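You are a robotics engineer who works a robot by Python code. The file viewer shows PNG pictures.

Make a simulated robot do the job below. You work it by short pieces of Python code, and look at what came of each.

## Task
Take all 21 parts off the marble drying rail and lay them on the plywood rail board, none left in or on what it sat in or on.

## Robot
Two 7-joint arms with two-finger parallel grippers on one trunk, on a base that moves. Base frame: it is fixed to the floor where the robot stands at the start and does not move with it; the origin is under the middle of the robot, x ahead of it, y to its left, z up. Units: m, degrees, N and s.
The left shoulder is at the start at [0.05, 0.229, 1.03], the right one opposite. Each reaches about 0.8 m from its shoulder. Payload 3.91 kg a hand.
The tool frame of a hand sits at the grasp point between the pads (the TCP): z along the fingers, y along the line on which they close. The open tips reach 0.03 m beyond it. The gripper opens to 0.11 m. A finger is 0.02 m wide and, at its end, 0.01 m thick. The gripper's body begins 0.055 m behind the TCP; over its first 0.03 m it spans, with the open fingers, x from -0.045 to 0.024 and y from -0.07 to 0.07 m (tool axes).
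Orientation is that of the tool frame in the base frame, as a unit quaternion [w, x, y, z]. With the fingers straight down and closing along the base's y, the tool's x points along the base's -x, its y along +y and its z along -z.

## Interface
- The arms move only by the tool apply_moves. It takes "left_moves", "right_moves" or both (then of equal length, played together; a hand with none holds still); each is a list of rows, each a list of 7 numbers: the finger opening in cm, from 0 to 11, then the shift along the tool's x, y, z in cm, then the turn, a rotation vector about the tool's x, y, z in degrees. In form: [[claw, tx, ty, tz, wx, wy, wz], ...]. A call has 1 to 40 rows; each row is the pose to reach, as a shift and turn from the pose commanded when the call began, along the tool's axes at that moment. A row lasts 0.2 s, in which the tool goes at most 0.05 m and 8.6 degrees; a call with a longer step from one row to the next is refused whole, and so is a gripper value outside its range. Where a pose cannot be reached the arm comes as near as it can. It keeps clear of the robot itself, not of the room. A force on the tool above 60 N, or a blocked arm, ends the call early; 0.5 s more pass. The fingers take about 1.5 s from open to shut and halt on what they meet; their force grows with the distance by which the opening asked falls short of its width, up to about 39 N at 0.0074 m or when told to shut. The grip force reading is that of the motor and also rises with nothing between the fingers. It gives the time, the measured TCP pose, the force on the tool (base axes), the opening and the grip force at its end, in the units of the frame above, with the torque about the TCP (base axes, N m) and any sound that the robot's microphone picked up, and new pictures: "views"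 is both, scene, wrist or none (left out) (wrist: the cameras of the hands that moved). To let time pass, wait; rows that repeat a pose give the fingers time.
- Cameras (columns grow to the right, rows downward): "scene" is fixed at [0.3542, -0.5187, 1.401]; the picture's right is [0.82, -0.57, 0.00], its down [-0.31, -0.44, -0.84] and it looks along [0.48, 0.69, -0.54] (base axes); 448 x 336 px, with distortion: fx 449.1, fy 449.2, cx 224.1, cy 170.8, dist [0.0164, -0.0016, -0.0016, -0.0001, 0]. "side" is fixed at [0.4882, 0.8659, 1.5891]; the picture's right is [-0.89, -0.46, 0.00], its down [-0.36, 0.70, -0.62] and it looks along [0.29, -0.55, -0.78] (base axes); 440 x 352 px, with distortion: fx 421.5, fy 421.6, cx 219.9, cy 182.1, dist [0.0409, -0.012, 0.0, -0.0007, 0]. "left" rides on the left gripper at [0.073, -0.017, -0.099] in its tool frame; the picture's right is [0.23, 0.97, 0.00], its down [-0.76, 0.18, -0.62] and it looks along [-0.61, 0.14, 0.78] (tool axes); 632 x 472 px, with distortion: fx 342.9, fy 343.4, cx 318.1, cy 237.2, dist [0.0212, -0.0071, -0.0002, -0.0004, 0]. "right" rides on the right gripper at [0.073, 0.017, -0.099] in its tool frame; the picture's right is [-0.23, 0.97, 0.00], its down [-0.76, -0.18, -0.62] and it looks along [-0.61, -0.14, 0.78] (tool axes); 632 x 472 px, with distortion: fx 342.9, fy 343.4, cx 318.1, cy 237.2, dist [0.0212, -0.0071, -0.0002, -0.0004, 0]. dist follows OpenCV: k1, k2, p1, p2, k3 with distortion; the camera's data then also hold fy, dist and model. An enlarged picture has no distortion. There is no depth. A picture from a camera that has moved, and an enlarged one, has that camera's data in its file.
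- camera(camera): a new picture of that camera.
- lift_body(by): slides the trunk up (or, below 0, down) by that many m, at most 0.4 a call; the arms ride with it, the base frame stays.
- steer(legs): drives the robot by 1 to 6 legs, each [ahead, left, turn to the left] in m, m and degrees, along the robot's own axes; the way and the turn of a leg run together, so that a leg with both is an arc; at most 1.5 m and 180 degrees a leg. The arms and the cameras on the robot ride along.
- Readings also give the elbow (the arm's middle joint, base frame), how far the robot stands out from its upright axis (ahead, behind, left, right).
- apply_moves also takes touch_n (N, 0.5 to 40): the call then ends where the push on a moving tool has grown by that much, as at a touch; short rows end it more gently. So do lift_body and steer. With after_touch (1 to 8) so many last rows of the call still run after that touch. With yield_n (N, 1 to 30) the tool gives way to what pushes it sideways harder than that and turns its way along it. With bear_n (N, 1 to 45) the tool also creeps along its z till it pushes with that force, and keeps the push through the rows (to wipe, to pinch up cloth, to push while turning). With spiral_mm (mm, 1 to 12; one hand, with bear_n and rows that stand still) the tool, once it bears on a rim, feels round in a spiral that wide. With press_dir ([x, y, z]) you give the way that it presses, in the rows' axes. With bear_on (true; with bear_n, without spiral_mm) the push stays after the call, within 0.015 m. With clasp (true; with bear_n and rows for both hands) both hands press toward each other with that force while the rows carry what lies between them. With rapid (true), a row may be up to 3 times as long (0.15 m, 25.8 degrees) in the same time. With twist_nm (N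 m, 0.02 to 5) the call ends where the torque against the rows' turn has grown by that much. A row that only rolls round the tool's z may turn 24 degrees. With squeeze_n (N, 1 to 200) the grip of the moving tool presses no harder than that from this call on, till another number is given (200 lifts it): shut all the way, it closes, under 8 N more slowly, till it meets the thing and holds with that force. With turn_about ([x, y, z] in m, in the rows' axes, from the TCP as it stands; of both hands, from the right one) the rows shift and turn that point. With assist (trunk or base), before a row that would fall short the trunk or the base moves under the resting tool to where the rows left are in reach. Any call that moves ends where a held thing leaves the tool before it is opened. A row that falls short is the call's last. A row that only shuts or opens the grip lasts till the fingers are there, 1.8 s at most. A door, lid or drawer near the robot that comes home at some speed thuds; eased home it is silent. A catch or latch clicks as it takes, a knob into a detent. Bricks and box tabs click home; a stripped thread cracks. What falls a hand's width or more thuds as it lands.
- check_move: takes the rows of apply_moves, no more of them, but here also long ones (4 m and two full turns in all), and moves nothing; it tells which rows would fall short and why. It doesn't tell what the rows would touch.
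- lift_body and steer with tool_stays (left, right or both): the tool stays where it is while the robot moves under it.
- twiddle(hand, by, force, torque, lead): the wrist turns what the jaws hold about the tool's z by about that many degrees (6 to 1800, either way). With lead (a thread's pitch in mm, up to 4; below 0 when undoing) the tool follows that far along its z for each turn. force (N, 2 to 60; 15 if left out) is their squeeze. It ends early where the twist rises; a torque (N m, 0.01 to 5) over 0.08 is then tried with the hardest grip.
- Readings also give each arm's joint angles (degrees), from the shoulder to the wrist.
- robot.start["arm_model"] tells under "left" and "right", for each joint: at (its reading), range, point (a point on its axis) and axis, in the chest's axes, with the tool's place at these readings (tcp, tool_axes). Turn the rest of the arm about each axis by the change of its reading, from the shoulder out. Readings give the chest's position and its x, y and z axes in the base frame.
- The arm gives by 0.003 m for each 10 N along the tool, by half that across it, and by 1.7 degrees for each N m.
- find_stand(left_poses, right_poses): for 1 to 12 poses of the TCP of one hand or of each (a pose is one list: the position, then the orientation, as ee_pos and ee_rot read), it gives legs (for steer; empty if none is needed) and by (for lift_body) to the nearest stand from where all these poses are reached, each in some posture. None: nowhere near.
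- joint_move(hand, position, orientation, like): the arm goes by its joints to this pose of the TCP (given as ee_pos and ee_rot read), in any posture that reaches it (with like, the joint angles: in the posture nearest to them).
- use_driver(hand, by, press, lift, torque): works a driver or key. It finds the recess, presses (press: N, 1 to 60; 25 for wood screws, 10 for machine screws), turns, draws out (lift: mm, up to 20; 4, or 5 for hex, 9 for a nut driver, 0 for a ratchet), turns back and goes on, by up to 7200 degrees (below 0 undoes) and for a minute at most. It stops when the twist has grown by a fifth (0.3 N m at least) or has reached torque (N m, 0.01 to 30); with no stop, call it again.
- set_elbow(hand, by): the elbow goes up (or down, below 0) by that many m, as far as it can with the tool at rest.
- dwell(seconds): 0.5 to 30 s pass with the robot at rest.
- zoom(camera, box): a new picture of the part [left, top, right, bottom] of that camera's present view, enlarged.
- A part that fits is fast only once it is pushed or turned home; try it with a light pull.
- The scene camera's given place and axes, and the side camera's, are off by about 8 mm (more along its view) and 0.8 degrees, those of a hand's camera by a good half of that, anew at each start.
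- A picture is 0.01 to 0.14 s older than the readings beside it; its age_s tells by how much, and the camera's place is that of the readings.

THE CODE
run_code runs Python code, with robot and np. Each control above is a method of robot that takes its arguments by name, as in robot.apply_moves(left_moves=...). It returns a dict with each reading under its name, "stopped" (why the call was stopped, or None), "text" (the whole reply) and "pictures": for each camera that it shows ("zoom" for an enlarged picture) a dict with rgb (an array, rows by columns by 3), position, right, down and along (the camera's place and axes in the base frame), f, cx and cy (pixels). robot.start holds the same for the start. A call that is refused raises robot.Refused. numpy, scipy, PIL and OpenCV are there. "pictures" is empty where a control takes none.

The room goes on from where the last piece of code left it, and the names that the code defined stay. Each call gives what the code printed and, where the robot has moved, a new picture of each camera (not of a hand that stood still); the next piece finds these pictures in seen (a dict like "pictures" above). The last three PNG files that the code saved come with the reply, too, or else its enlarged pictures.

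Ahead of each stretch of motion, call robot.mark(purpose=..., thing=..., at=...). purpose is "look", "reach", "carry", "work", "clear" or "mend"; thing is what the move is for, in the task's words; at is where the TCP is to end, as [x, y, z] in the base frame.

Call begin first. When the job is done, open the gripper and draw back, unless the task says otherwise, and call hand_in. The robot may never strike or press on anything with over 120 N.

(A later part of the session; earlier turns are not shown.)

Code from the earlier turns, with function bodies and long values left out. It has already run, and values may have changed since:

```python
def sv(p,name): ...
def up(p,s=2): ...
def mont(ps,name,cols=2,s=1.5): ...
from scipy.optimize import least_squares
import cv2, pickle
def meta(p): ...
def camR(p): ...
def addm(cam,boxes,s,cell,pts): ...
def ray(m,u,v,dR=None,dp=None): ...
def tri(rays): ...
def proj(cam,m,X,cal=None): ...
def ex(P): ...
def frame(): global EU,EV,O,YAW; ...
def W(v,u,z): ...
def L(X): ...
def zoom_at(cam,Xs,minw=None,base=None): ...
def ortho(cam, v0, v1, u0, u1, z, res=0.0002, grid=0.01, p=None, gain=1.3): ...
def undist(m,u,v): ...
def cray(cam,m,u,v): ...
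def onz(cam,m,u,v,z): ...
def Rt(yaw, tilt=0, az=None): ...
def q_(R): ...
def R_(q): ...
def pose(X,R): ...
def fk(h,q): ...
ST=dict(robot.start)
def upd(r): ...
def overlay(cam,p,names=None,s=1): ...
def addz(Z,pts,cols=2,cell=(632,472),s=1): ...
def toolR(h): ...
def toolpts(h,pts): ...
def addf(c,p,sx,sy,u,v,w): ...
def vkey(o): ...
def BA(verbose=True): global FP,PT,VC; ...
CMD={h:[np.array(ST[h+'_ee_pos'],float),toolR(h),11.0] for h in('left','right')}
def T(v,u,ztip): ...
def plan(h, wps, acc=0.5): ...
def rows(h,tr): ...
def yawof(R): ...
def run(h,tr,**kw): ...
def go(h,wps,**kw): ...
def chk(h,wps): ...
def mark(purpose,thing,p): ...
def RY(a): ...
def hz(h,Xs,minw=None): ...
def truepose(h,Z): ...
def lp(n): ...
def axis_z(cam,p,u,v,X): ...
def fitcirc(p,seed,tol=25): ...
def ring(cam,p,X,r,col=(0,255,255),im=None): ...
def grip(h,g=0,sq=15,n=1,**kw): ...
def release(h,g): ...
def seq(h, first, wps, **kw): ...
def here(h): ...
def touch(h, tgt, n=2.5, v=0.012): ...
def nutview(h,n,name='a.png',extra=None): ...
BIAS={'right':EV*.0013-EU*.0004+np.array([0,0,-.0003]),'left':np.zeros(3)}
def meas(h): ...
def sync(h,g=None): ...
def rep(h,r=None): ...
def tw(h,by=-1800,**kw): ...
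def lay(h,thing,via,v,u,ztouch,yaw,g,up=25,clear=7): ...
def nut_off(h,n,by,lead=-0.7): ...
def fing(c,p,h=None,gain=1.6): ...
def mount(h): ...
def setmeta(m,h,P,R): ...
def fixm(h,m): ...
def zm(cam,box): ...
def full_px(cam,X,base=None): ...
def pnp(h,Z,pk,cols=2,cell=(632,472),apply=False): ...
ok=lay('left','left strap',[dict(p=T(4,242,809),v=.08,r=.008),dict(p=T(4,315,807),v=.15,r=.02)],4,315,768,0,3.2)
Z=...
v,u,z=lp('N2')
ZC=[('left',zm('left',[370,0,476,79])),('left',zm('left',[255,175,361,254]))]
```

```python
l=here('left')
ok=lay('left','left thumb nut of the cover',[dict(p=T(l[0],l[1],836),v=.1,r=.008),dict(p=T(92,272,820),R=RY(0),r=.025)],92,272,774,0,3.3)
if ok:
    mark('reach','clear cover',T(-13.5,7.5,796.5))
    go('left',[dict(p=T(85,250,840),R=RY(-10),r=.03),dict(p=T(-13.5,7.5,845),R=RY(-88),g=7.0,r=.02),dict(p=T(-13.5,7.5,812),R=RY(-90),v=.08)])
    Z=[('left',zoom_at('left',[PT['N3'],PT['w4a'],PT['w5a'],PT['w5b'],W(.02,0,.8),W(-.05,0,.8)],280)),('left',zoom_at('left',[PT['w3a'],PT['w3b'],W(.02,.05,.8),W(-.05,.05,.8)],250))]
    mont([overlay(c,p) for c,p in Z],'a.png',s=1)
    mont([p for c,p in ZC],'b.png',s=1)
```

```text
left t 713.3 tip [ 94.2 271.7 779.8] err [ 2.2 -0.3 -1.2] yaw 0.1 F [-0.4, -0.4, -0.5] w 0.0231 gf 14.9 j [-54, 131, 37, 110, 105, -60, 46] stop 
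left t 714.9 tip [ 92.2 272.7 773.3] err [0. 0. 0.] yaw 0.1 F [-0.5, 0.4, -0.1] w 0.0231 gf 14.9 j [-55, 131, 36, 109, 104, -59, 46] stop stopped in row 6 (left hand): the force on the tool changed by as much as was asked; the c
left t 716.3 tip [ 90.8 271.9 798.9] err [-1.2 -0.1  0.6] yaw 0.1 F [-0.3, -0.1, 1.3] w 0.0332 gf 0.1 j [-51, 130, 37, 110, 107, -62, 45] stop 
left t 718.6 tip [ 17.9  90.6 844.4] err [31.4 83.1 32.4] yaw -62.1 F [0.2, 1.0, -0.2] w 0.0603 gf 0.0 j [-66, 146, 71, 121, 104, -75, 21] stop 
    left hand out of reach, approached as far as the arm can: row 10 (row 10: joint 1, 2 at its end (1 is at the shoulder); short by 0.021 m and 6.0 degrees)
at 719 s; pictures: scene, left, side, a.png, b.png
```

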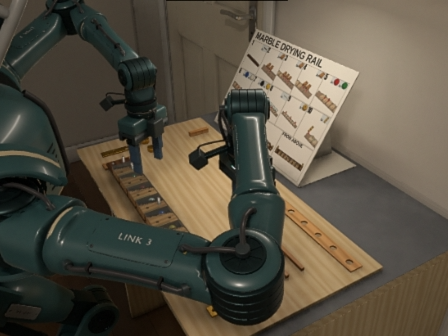

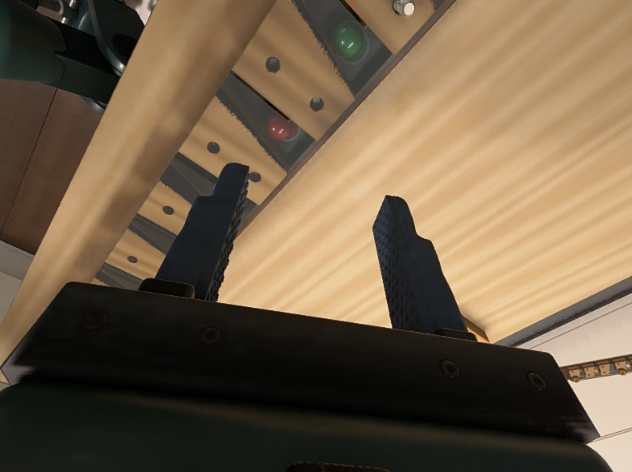

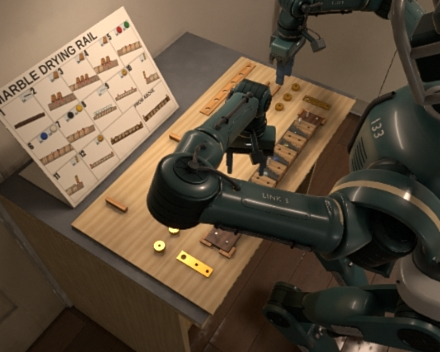

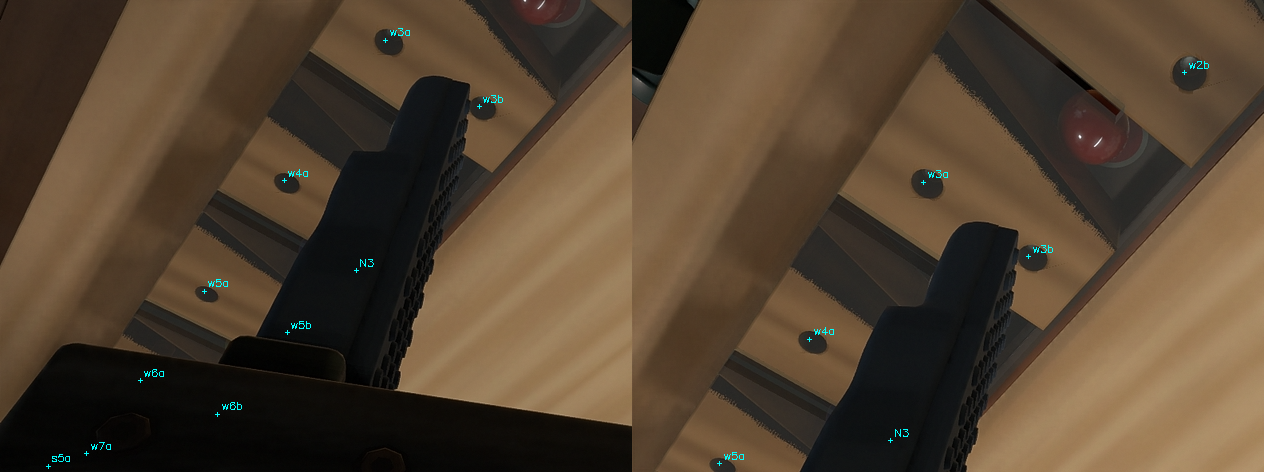

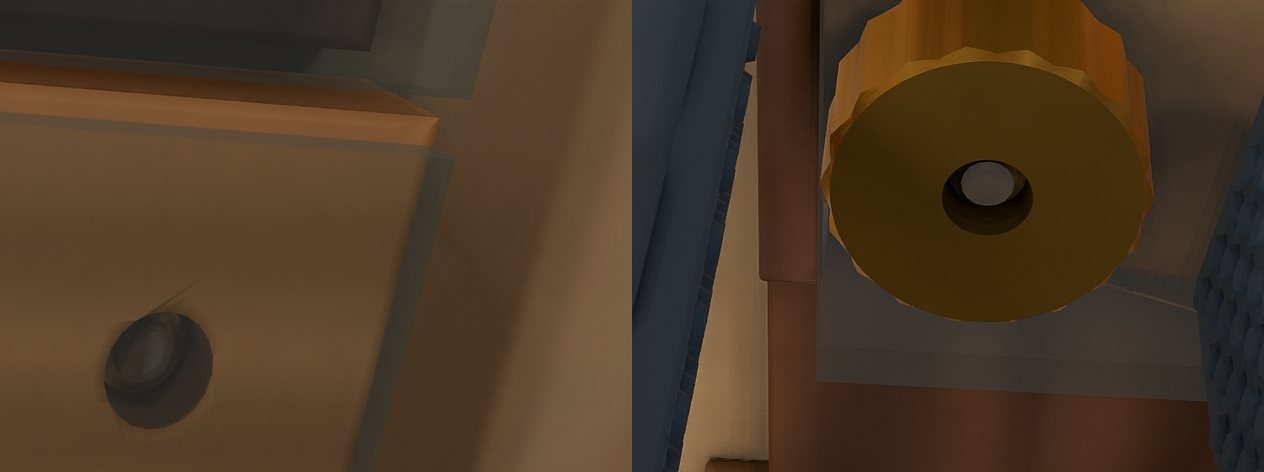

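```python
sync('left',ST['left_gripper_width']*100)
def run(h,tr,**kw):
    r=None
    while tr:
        part,tr=tr[:40],tr[40:]
        r=upd(robot.apply_moves(**{h+'_moves':rows(h,part)},**kw))
        if 'out of reach' in r['text'] and not r['stopped']: r['stopped']='out of reach'
        if r['stopped']:
            sync(h,part[-1][2]); rep(h,r); return r
        CMD[h]=list(part[-1])
    rep(h,r); return r
def reach_ok(h,tr):
    t=robot.check_move(**{h+'_moves':rows(h,tr[:40])})['text']; return t
wl=[dict(p=T(-5,250,880),R=RY(-90),g=7.0)]
wr=[dict(p=T(-13.5,7.5,850),R=RY(-88),g=7.0,r=.025),dict(p=T(-13.5,7.5,812),R=RY(-90),v=.08)]
chk('left',wl+[dict(p=T(-14,168,840)),dict(p=T(-14,168,789)),dict(p=T(-14,168,835)),dict(p=T(92,168,835)),dict(p=T(92,168,778)),dict(p=T(92,168,820)),dict(p=T(-14,112,830)),dict(p=T(-14,112,789))])
chk('right',wr+[dict(p=T(-13.5,7.5,796)),dict(p=T(-13.5,7.5,830)),dict(p=T(175,70,830)),dict(p=T(175,70,768))])
chk('right',wr+[dict(p=T(-13.5,112,830)),dict(p=T(-13.5,112,789)),dict(p=T(0,145,830)),dict(p=T(0,145,780))])
for k,uv in ((1,(817-632,381)),(1,(817-632,345))):
    print([ (L(onz('left',meta(ZC[k][1]),*uv,z))*1000).round(1) for z in (.7959,.8007)])
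```

```text
19 every row is in reach
23 right hand would fall short: row 11, 12, 13, 17, 18, 19, 20, 21, 22, 23 (row 11: the arm would meet the other arm; short by 0.022 m and 8.0 degrees; another posture of the arm reaches the last pose; with assist the robot looks for a place from which the rows are in reach)
21 right hand would fall short: row 11, 12, 13, 15, 16, 17, 18, 19, 20, 21 (row 11: the arm would meet the other arm; short by 0.022 m and 8.0 degrees; the last pose is in reach with the trunk moved by 0.2 m; with assist the robot looks for a place from which the rows are in reach)
[array([ 14.9, 201.9, 795.9]), array([ 14.6, 197.9, 800.7])]
[array([ 15. , 197.7, 795.9]), array([ 14.6, 193.8, 800.7])]
at 719 s; pictures: scene, side
```

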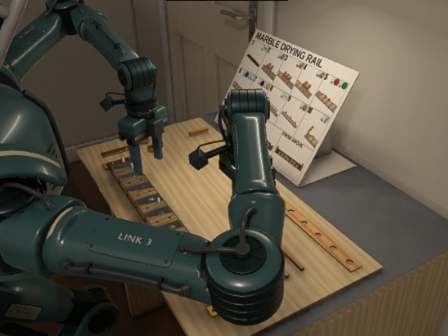

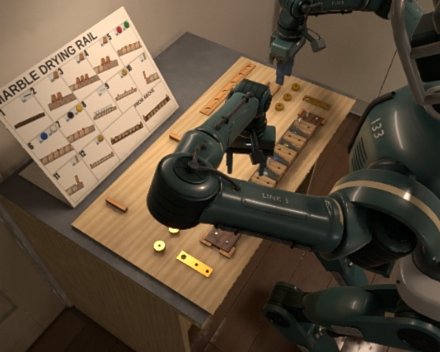

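```python
mark('clear','clear cover',T(0,285,880))
go('left',[dict(p=T(0,285,880),R=RY(-90),g=7.0)])
tr=plan('right',wr+[dict(p=T(-13.5,7.5,796)),dict(p=T(-13.5,7.5,830)),dict(p=T(178,70,830)),dict(p=T(178,70,768))]); t=reach_ok('right',tr); print(t)
if t.startswith('every'):
    mark('reach','clear cover',T(-13.5,7.5,796.8))
    go('right',wr)
    Z=[('right',zoom_at('right',[PT['N3'],PT['w4a'],PT['w5a'],PT['w5b'],W(.02,0,.8),W(-.05,0,.8)],280)),('right',zoom_at('right',[PT['w3a'],PT['w3b'],W(.02,.05,.8),W(-.05,.05,.8)],250))]
    mont([overlay(c,p) for c,p in Z],'a.png',s=1)
```

```text
left t 720.7 tip [  0.6 283.8 879.4] err [ 0.6 -1.2 -0.6] yaw -90.2 F [-0.5, 0.1, -0.4] w 0.0702 gf 0.0 j [-40, 109, 49, 128, 106, -85, -38] stop 
every row is in reach
right t 724.0 tip [-13.6   8.  812.8] err [-0.1  0.5  0.8] yaw -90.1 F [-0.2, -0.3, 0.7] w 0.069 gf 0.1 j [85, 14, -86, 115, -92, 94, 11] stop
at 724 s; pictures: scene, right, left, side, a.png
```

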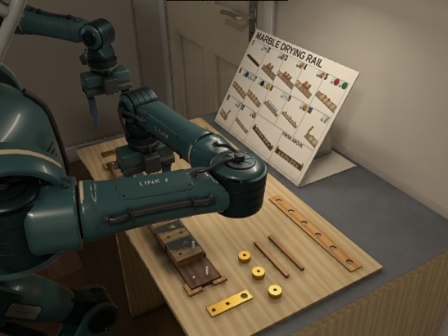

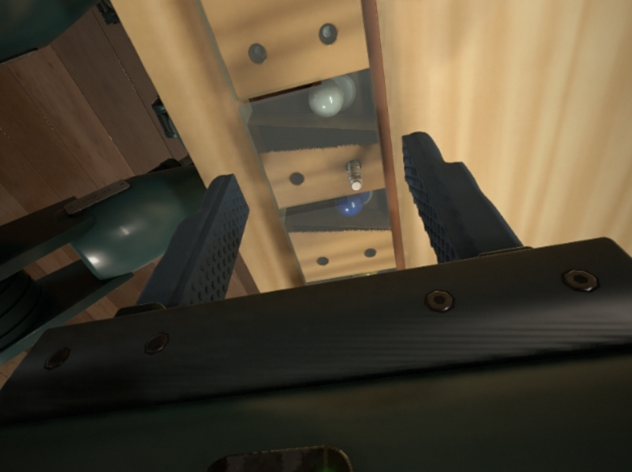

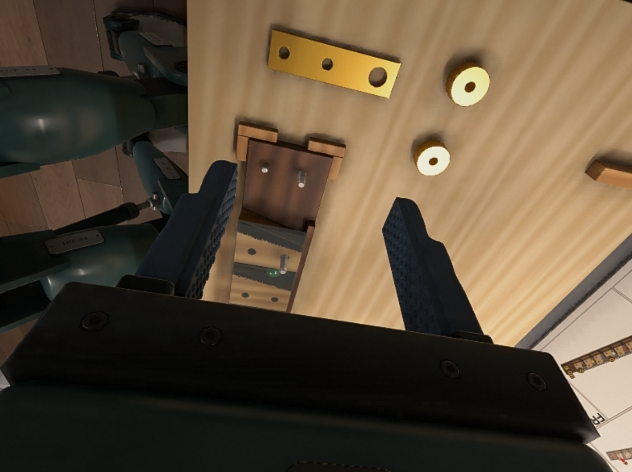

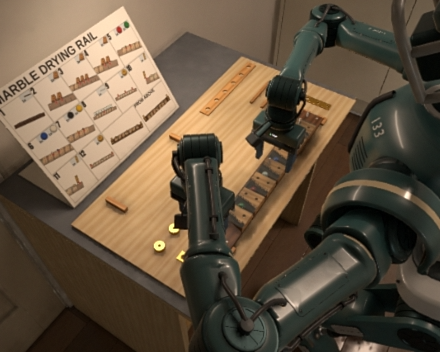

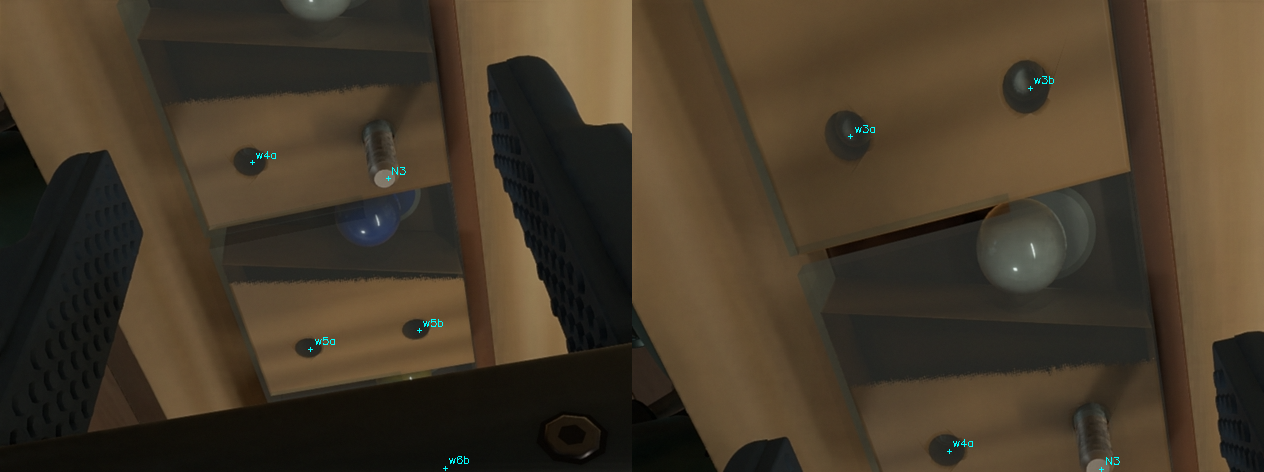

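```python
pnp('right',Z,[('N3',(385,178)),('w4a',(249,161)),('w5a',(308,348)),('w5b',(415,329)),('w3a',(847,135)),('w3b',(1026,86)),('w4a',(947,450))],apply=True)
go('right',[dict(p=T(-13.4,7.5,797),R=RY(-90),g=6.5,v=.04)])
Z=[('right',zoom_at('right',[PT['N3'],PT['w4a'],PT['w5a'],PT['w5b'],W(.02,0,.8),W(-.05,0,.8)],280)),('right',zoom_at('right',[PT['w3a'],PT['w3b'],W(.02,.05,.8),W(-.05,.05,.8)],250))]
mont([overlay(c,p) for c,p in Z],'a.png',s=1)
pd=zoom_at('side',[W(-.013,.007,.80)])
mont([pd,fing('side',pd,'right')],'b.png',s=1.5)
```

```text
pnp tip [-14.3   8.2 813.3] vs raw reading [ 0.5 -0.2  0.2] vs cmd [-0.8  0.7  1.3] res 1.1 z [-0.0019 -0.0016]
right t 725.0 tip [-11.4   6.5 799.7] err [ 2.  -1.   2.7] yaw -90.1 F [-0.4, 0.9, 0.1] w 0.0646 gf 0.0 j [84, 14, -87, 114, -94, 93, 10] stop
at 725 s; pictures: scene, right, side, a.png, b.png
```

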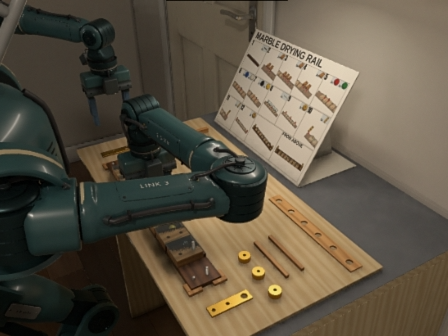

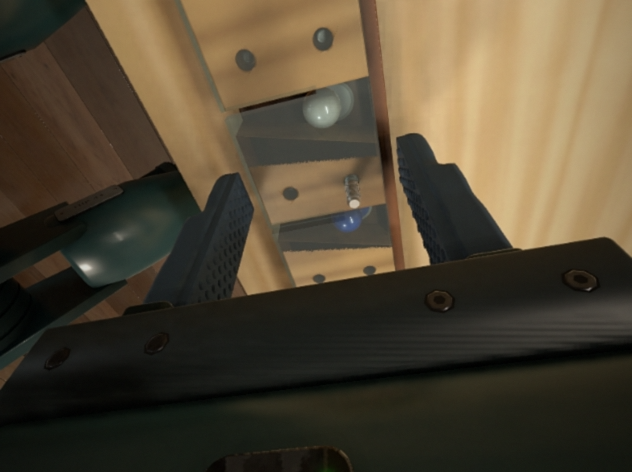

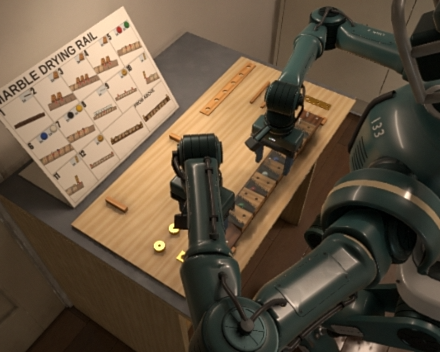

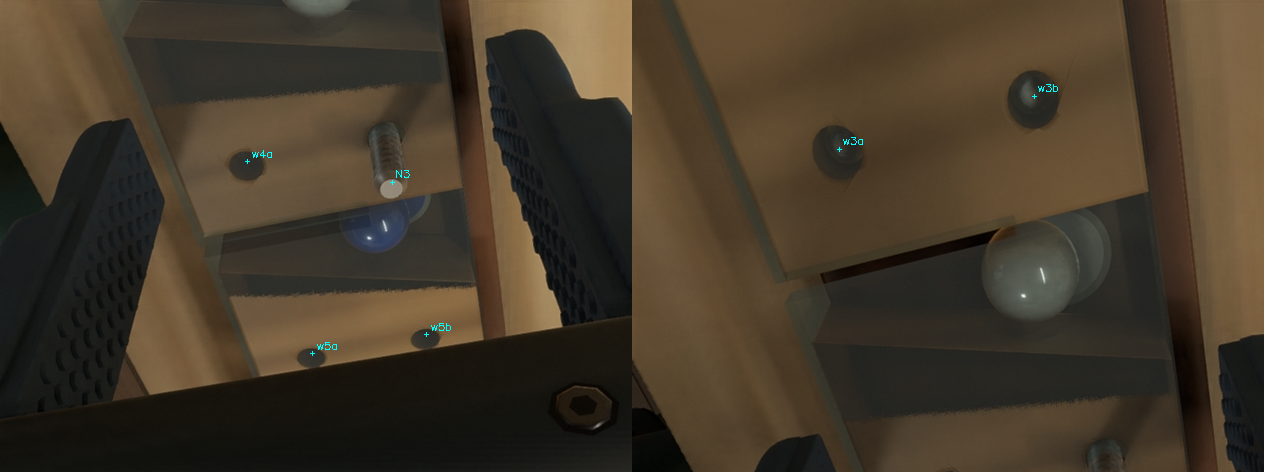

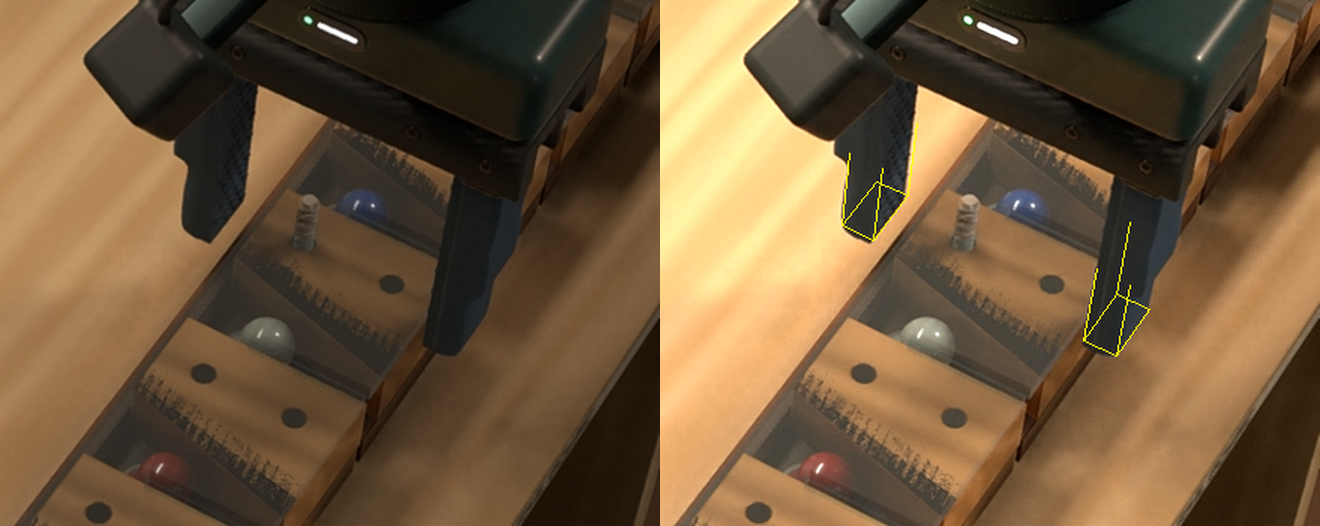

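```python
p,R=pnp('right',Z,[('N3',(391,189)),('w4a',(246,165)),('w5a',(311,357)),('w5b',(425,338)),('w3a',(838,152)),('w3b',(1033,99))],apply=False)
# finger corner in the side camera
for uv,sy in (((209/1.5,242/1.5),1),((424/1.5,346/1.5),-1)):
    o,d=cray('side',meta(pd),*uv); X=p+R.apply([.0097,sy*.0328,.03]); t=(X-o)@d; print((L(o+d*t)-L(X))*1000)
```

```text
pnp tip [-12.5   7.1 798.9] vs raw reading [ 0.2  0.2 -1.1] vs cmd [ 0.9 -0.4  1.9] res 2.0 z [-0.0022 -0.0012]
[0.8051 0.2368 0.1055]
[-0.9262  0.3495 -0.5285]
at 725 s; pictures: none, as the robot has not moved
```

```python
CMD['right'][0]=p
go('right',[dict(p=T(-13.2,7.3,796.6),g=6.1,v=.02)])
grip('right',0,20,2)
Z=[('right',zoom_at('right',[PT['N3'],PT['w4a'],PT['w5a'],PT['w5b'],W(.02,0,.8),W(-.05,0,.8)],280)),('right',zoom_at('right',[PT['w3a'],PT['w3b'],W(.02,.05,.8),W(-.05,.05,.8)],250))]
mont([overlay(c,p) for c,p in Z],'a.png',s=1)
```

```text
right t 725.7 tip [-10.2   7.5 796.9] err [3.  0.2 0.3] yaw -90.1 F [-0.4, 0.0, 0.0] w 0.0609 gf 0.0 j [84, 14, -88, 114, -94, 92, 10] stop 
right t 726.7 tip [-11.9   7.2 796.5] err [ 1.3 -0.1 -0.1] yaw -90.1 F [-2.5, -0.7, 0.6] w 0.0553 gf 19.5 j [84, 14, -88, 114, -94, 92, 10] stop
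at 727 s; pictures: scene, right, side, a.png
```

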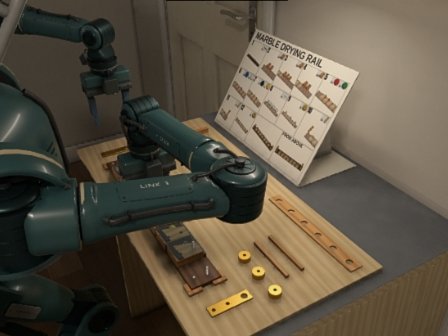

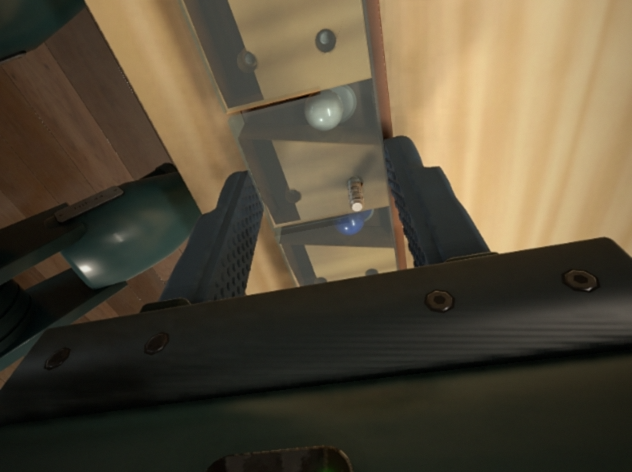

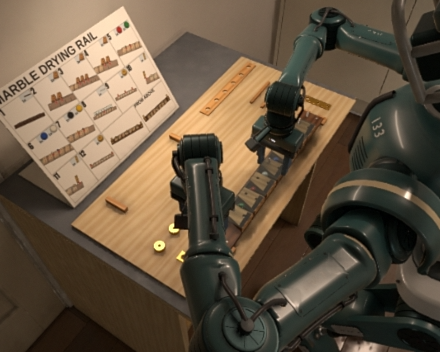

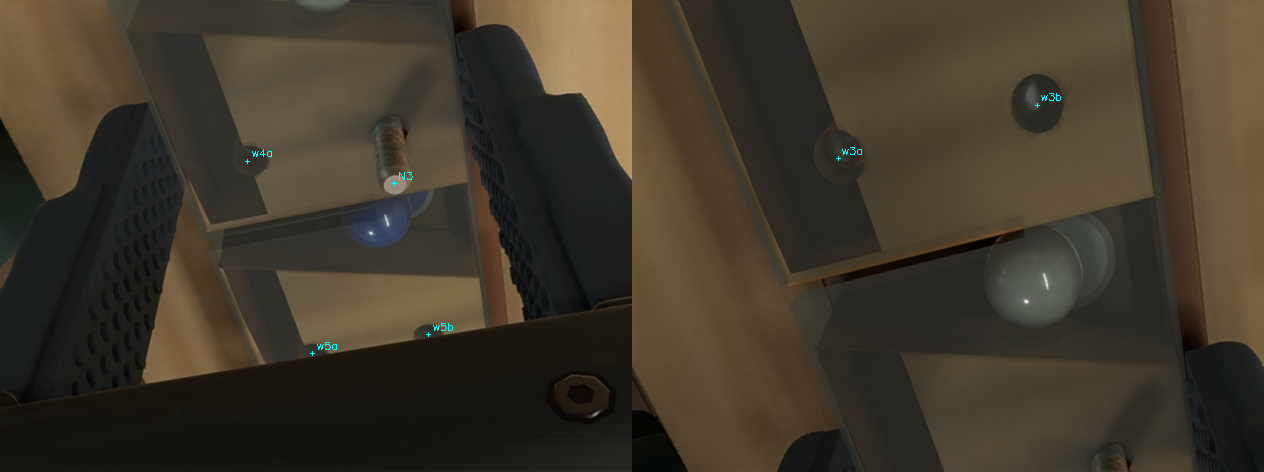

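```python
mark('carry','clear cover',T(180,65,768.5))
l=here('right')
r=go('right',[dict(p=T(l[0]-.4,l[1],l[2]+25),v=.015)],touch_n=6)
mont([zoom_at('side',[W(0,-.19,.82),W(0,.2,.82),W(-.05,0,.78)]),zoom_at('side',[W(-.013,.007,.81)])],'a.png',s=1.5)
```

```text
right t 729.0 tip [-13.2   7.9 822.3] err [0.4 0.6 0.7] yaw -90.0 F [0.1, 0.9, -2.0] w 0.0553 gf 19.5 j [86, 14, -85, 115, -91, 94, 11] stop
at 729 s; pictures: scene, right, side, a.png
```

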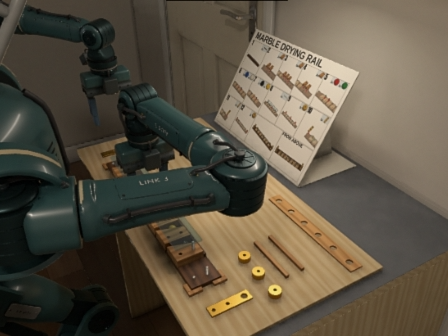

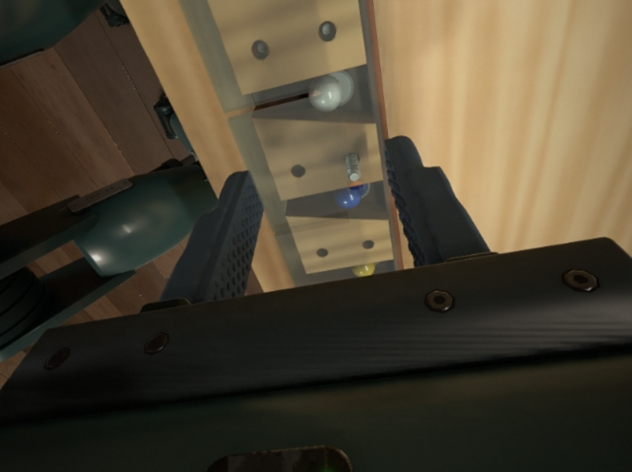

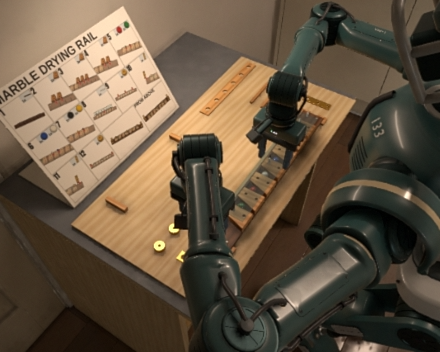

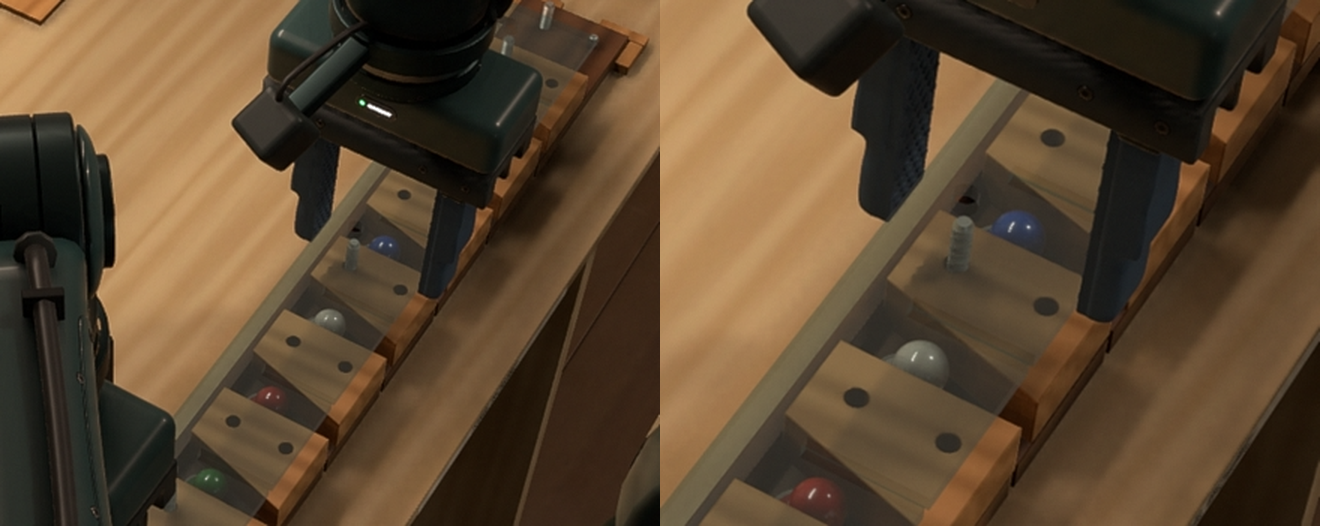

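```python
def box(cam,p,pts,im=None,col=(255,255,0)):
    im=p['rgb'].copy() if im is None else im
    cv2.polylines(im,[proj(cam,meta(p),np.array(pts)).round().astype(np.int32)],True,col,1); return {'rgb':im}
cv=[W(.0146,.198,.826),W(-.0416,.198,.826),W(-.0416,-.187,.826),W(.0146,-.187,.826)]
a=zoom_at('scene',[W(-.013,-.17,.815)]); b=zoom_at('left',[W(-.013,.18,.815)],160)
mont([box('scene',a,cv),box('left',b,cv)],'a.png',s=1.2)
```

```text
at 729 s; pictures: a.png
```

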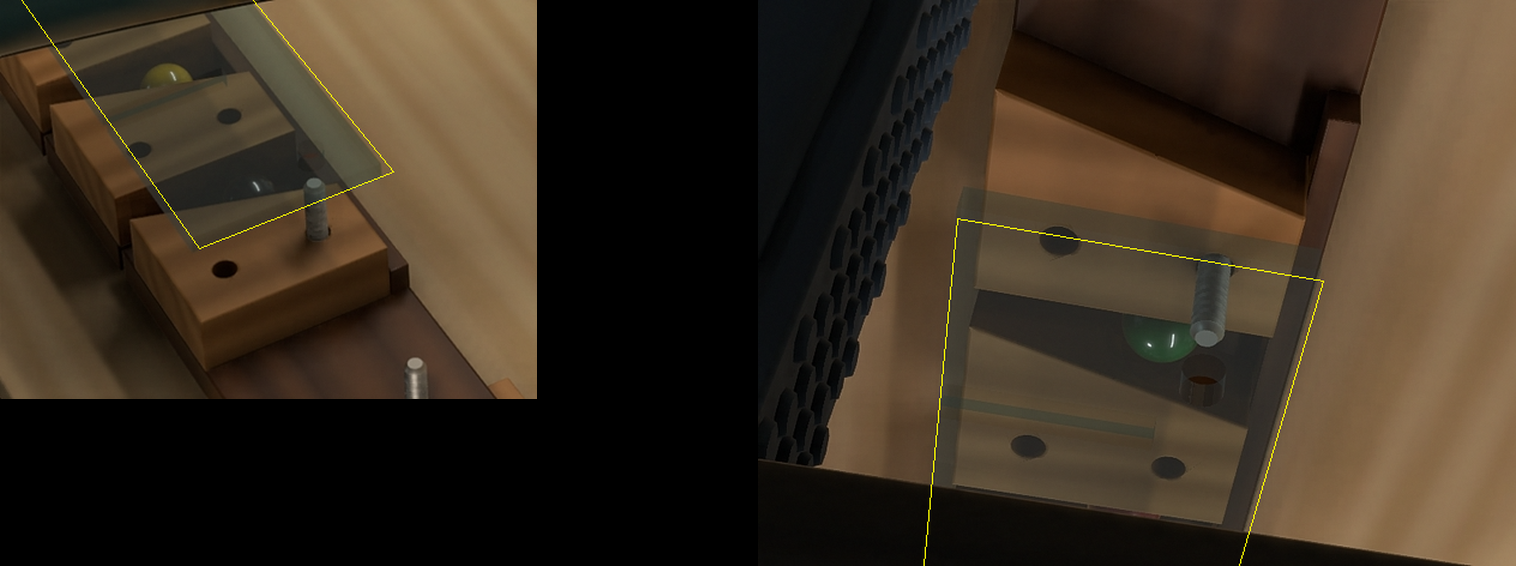

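```python
l=here('right')
ok=lay('right','clear cover',[dict(p=T(l[0],l[1],834),v=.06,r=.008),dict(p=T(176,72,820),R=RY(-90),v=.13,r=.03)],176,72,768.8,-90,6.5,clear=8)
WU={i:(4-i)*55.85 for i in range(1,8)}
if ok:
    mark('reach','wedge 3',T(-14.2,WU[3],789))
    go('right',[dict(p=T(160,70,832),r=.025),dict(p=T(-14.2,WU[3],838),R=RY(-90),g=6.6,r=.02),dict(p=T(-14.2,WU[3],806),v=.08)])
    Z=[('right',zoom_at('right',[PT['w3a'],PT['w3b'],PT['N3'],W(.025,.05,.8),W(-.05,.05,.8)],280)),('right',zoom_at('right',[PT['w2a'],PT['w2b'],W(.02,.08,.8),W(-.05,.08,.8)],250))]
    mont([overlay(c,p) for c,p in Z],'a.png',s=1)
```

```text
right t 731.9 tip [178.6  72.8 777.2] err [2.6 0.8 0.4] yaw -90.1 F [0.0, 0.7, -0.1] w 0.0553 gf 18.6 j [84, -4, -88, 58, -95, 88, -26] stop 
right t 733.6 tip [178.1  71.9 769.8] err [0. 0. 0.] yaw -90.1 F [-0.2, -0.2, -0.3] w 0.0553 gf 19.2 j [84, -4, -89, 58, -96, 88, -26] stop stopped in row 6 (right hand): the force on the tool changed by as much as was asked; the 
right t 735.0 tip [179.5  72.1 795.2] err [3.5 0.1 0.4] yaw -90.1 F [0.5, -0.4, -0.1] w 0.0654 gf 0.1 j [86, -4, -87, 58, -94, 90, -26] stop 
right t 737.2 tip [-13.3  54.9 804.5] err [ 0.9 -0.9 -1.5] yaw -90.1 F [0.7, -0.5, 0.8] w 0.0654 gf 0.0 j [85, 5, -88, 107, -93, 92, 12] stop
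at 737 s; pictures: scene, right, side, a.png
```

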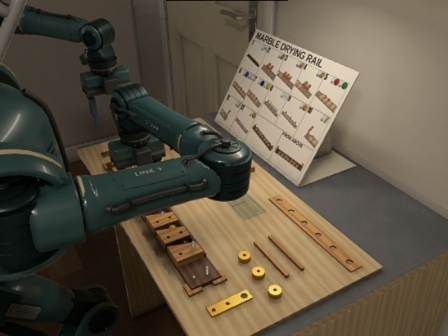

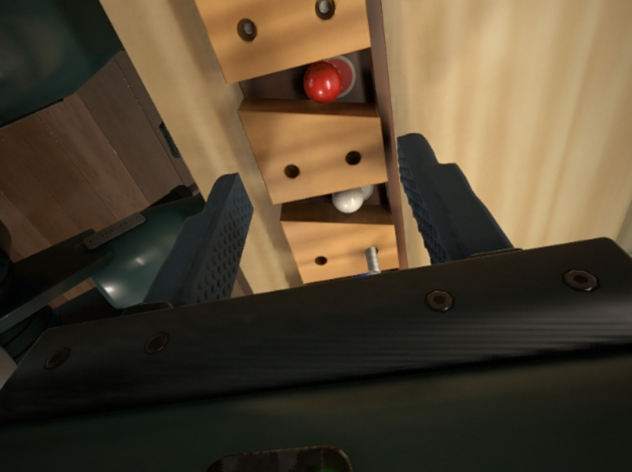

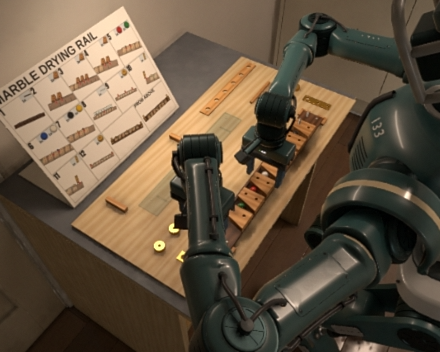

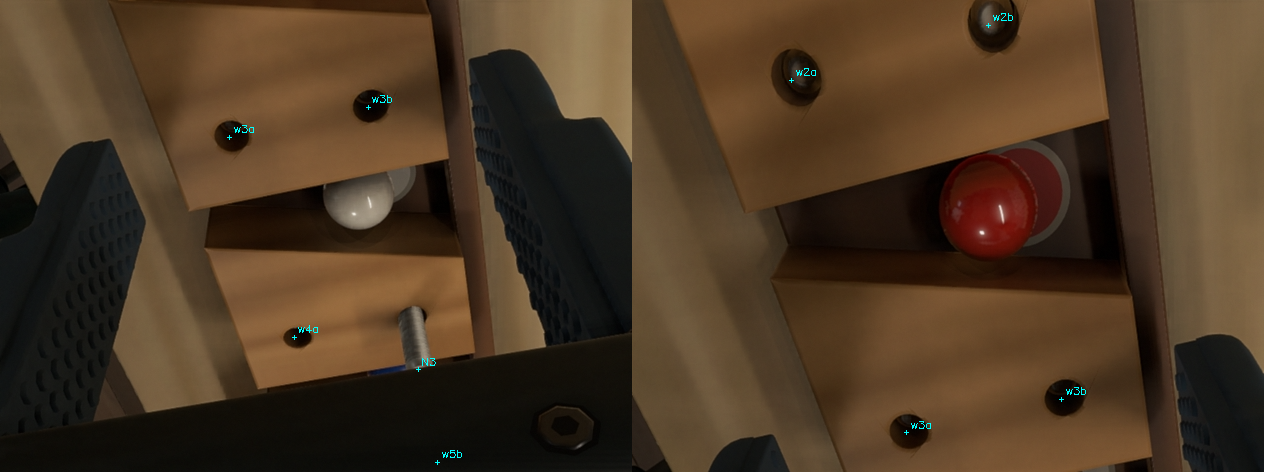

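```python
p,R=pnp('right',Z,[('w3a',(232,136)),('w3b',(371,106)),('w4a',(297,337)),('w2a',(796,77)),('w2b',(993,23)),('w3a',(909,431)),('w3b',(1064,398))],apply=True)
def truemeta(h,pic,p,R): return setmeta(pic,h,p,R.as_matrix())
pr=truemeta('right',zoom_at('right',[W(-.004,.087,.787)],120),p,R)
ps=[zoom_at('side',[W(-.004,.087,.787)]),zoom_at('scene',[W(-.004,-.11,.787)]),zoom_at('left',[W(-.004,.143,.787)])]
mont([pr]+ps,'a.png',s=1.1)
```

```text
pnp tip [-15.2  55.2 804.6] vs raw reading [-0.6 -0.1 -0.2] vs cmd [-1.  -0.6 -1.4] res 0.8 z [ 0.0019 -0.0025]
at 737 s; pictures: a.png
```

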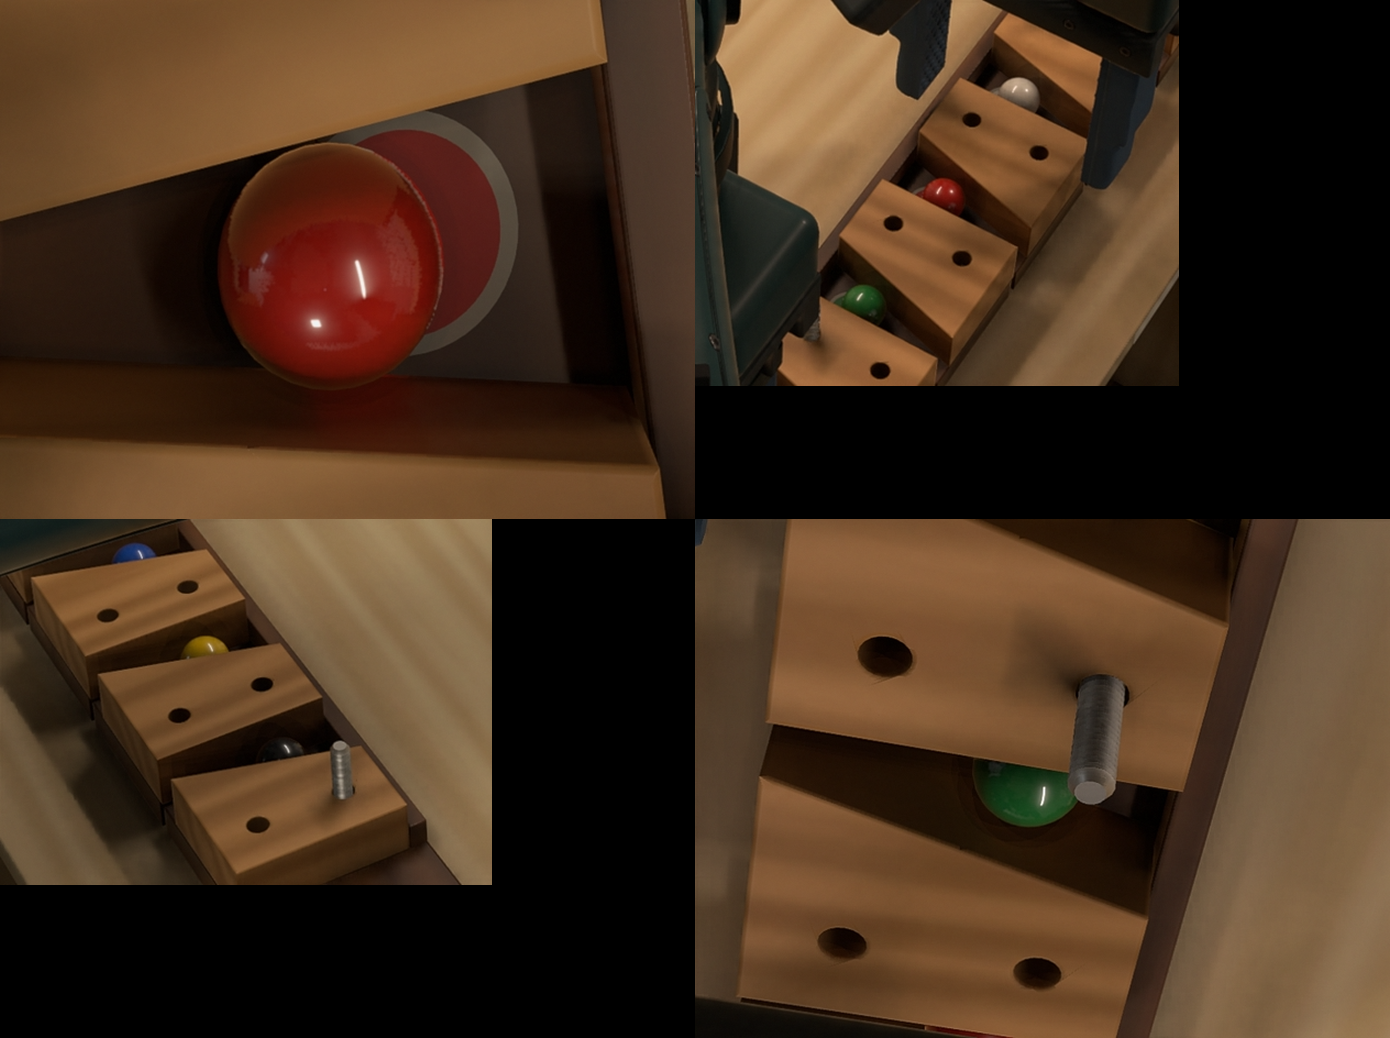

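```python
ZB=.7786
def sphere(cam,m,pts,zb=ZB,r=None):
    rays=[cray(cam,m,*q) for q in pts]
    def f(x):
        rr=x[2] if r is None else r; C=np.array([x[0],x[1],zb+rr])
        return [ (np.linalg.norm(np.cross(C-o,d))-rr)*1000 for o,d in rays]+[0 if r is None else x[2]-r]
    o,d=rays[0]; X=o+d*(zb+.008-o[2])/d[2]
    o,d=cray(cam,m,*np.mean(pts,0)); X=o+d*(zb+.008-o[2])/d[2]
    s=least_squares(f,[X[0],X[1],.008],x_scale=.001); rr=s.x[2]
    return np.array([s.x[0],s.x[1],zb+rr]),rr,np.abs(s.fun).max()
C,rr,e=sphere('right',meta(pr),np.array([(219,270),(331,143),(442,268),(330,389),(252,178),(410,178),(248,352),(410,355)])/1.1); print(L(C)*1000,rr,e)
for nm,uv,z in [('w2 straight top',(0,220),.7959),('',(606,63),.7959),('w3 slant top',(0,434),.7959),('',(658,465),.7959),('w3 slant bottom',(0,358),ZB),('',(630,385),ZB),('dot far',(519,228),ZB),('dot near u',(415,356),ZB)]:
    print(nm,(L(onz('right',meta(pr),uv[0]/1.1,uv[1]/1.1,z))*1000).round(1))
```

```text
[ -6.3423  86.3289 786.4771] 0.00787709953610896 0.07965490991796234
w2 straight top [-26.   96.7 795.9]
 [ 13.4  96.5 795.9]
w3 slant top [-30.5  83.7 795.9]
 [ 13.4  70.9 795.9]
w3 slant bottom [-32.6  84.  778.6]
 [ 13.6  70.8 778.6]
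dot far [  7.3  83.8 778.6]
dot near u [ -1.9  76.7 778.6]
at 737 s; pictures: none, as the robot has not moved
```

```python
def wedge_up(h,i):
    grip(h,0,15,2)
    F=np.array(ST.get(h+'_mean force',ST[h+'_contact_force'])); F=np.array(ST[h+'_contact_force'])
    dv=float(np.clip(F@EV/5.,-1.5,1.5)) if abs(F@EV)>1.2 else 0.
    l=here(h); zt=832 if i in(1,4,7) else 812
    mark('carry','wedge %d'%i,T(90,WU[i]+2,780))
    r=go(h,[dict(p=T(l[0]+dv,l[1],l[2]+2),v=.02,r=.001),dict(p=T(l[0]+dv,l[1],zt),v=.025)],touch_n=7)
    return not r['stopped']
go('right',[dict(p=T(-14,WU[3]+2,790.5),R=RY(-90),g=6.4,v=.05)])
ok=wedge_up('right',3)
mont([zoom_at('right',[W(-.006,.087,.787),W(-.006,.03,.787),W(-.05,.05,.8)],330),zoom_at('side',[W(-.006,.056,.787)])],'a.png',s=1.1)
```

```text
right t 738.2 tip [-11.4  58.9 789.7] err [ 2.6  1.1 -0.8] yaw -90.1 F [-0.2, 0.1, 0.6] w 0.0643 gf 0.0 j [84, 4, -89, 106, -95, 91, 11] stop 
right t 739.4 tip [-12.8  57.5 790. ] err [ 1.2 -0.4 -0.5] yaw -89.9 F [-2.0, -0.2, 0.0] w 0.0551 gf 14.5 j [84, 4, -89, 106, -95, 91, 11] stop 
right t 740.9 tip [-10.4  58.3 812.7] err [4.  0.5 0.7] yaw -90.0 F [-0.5, -0.6, 0.0] w 0.0551 gf 14.6 j [86, 4, -87, 106, -92, 93, 11] stop
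at 741 s; pictures: scene, right, side, a.png
```

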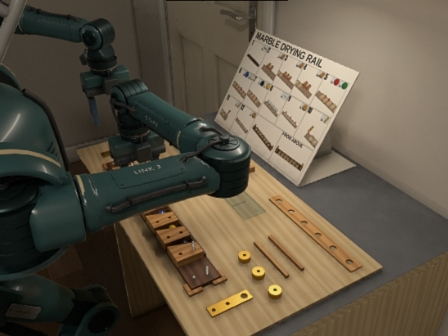

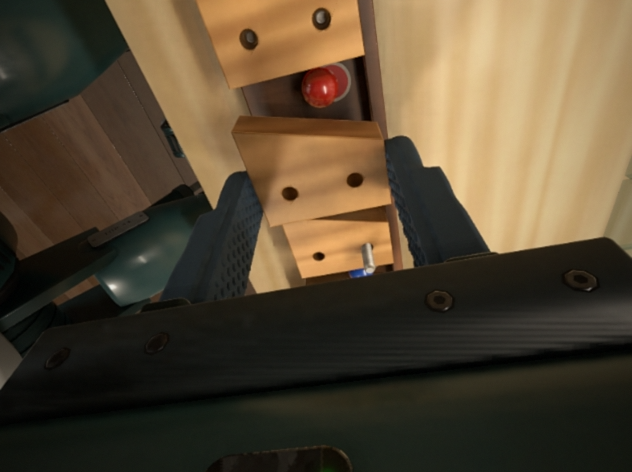

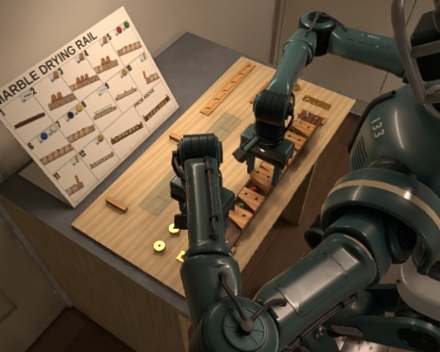

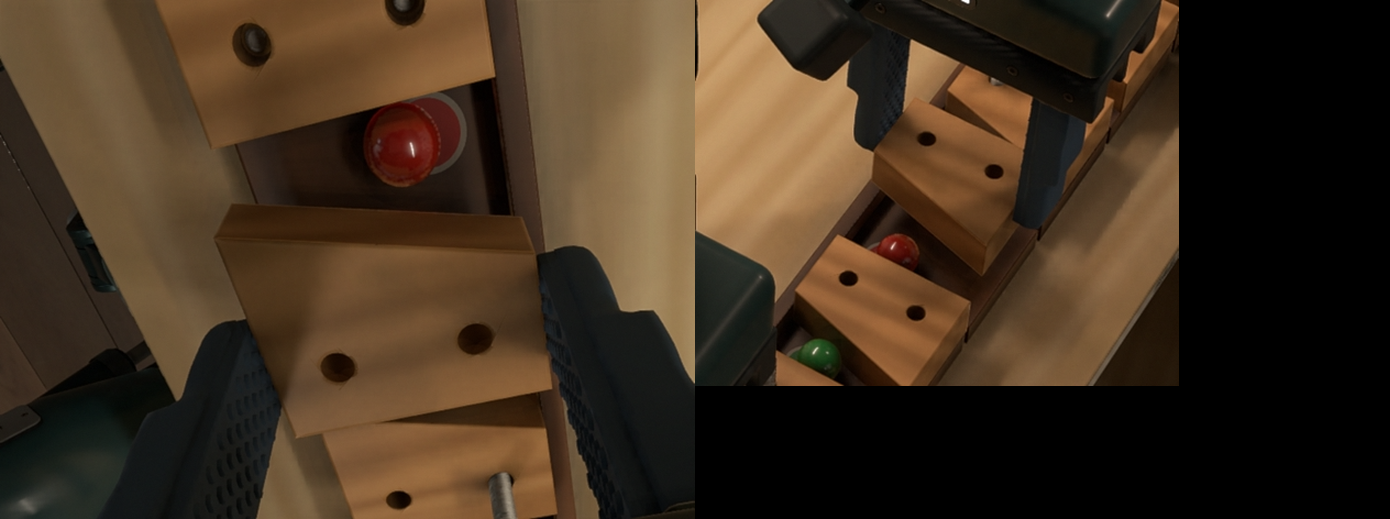

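```python
BIAS['right']=EV*.0002-EU*.0001+np.array([0,0,-.0003])
def filt(h,k=.35): CMD[h][0]=CMD[h][0]+k*(meas(h)-CMD[h][0])
def lay(h,thing,via,v,u,ztouch,yaw,g,up=25,clear=7,nxt=None):
    mark('carry',thing,T(v,u,ztouch))
    r=go(h,via+[dict(p=T(v,u,ztouch+clear),R=RY(yaw),v=.09)])
    if r['stopped']: return False
    filt(h)
    r=touch(h,T(v,u,ztouch-5))
    if not r['stopped']: return False
    l=here(h); mark('clear',thing,T(l[0],l[1],l[2]+up))
    seq(h,release(h,g),[dict(p=T(l[0],l[1],l[2]+up),v=.12)]); filt(h); return True
def wedge_lay(h,i,up=24):
    l=here(h); z=max(l[2]+6,820)
    return lay(h,'wedge %d'%i,[dict(p=T(l[0],l[1],z),v=.08,r=.006),dict(p=T(90,WU[i]+2,z-4),R=RY(-90),v=.18,r=.02)],90,WU[i]+2,780,-90,6.4,up=up)
def wedge_reach(h,i):
    l=here(h); mark('reach','wedge %d'%i,T(-14,WU[i]+2,790.5))
    r=go(h,[dict(p=T(l[0]-18,l[1]+(WU[i]-l[1])*.15,max(l[2],826)),r=.02),dict(p=T(-14,WU[i]+2,828),R=RY(-90),g=6.4,r=.018),dict(p=T(-14,WU[i]+2,790.5),v=.06)])
    filt(h); return not r['stopped']
filt('right')
if wedge_lay('right',3) and wedge_reach('right',4):
    ok=wedge_up('right',4)
mont([zoom_at('right',[W(-.006,.031,.787),W(-.006,-.025,.787),W(-.05,.05,.8)],330),zoom_at('side',[W(-.006,.03,.787)])],'a.png',s=1.1)
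```

```text
right t 742.5 tip [ 88.7  58.1 787. ] err [-1.3  0.3  0. ] yaw -89.9 F [0.4, 0.0, -1.5] w 0.0551 gf 15.0 j [85, 4, -89, 86, -95, 90, -7] stop 
right t 744.0 tip [ 89.9  60.1 780.6] err [0. 0. 0.] yaw -90.0 F [-0.5, 0.1, -0.6] w 0.0551 gf 14.6 j [84, 4, -89, 85, -95, 89, -7] stop stopped in row 5 (right hand): the force on the tool changed by as much as was asked; the 
right t 745.4 tip [ 90.7  58.8 804.9] err [0.7 1.  0.3] yaw -90.0 F [0.8, 1.4, -0.8] w 0.0643 gf 0.1 j [86, 4, -87, 86, -93, 92, -7] stop 
right t 747.3 tip [-13.4   2.  788.6] err [ 0.6 -0.  -1.9] yaw -90.0 F [-0.8, 0.0, 0.2] w 0.0643 gf 0.0 j [84, 15, -89, 115, -95, 91, 10] stop 
right t 748.5 tip [-13.    2.  789.9] err [0.8 0.  0.1] yaw -89.9 F [-1.2, -0.5, 0.0] w 0.0551 gf 15.1 j [84, 15, -89, 115, -95, 91, 10] stop 
right t 750.7 tip [-14.1   2.8 834.2] err [-0.3  0.8  2.2] yaw -89.9 F [0.1, -0.1, -0.7] w 0.0551 gf 15.3 j [88, 15, -84, 115, -89, 95, 11] stop
at 751 s; pictures: scene, right, side, a.png
```

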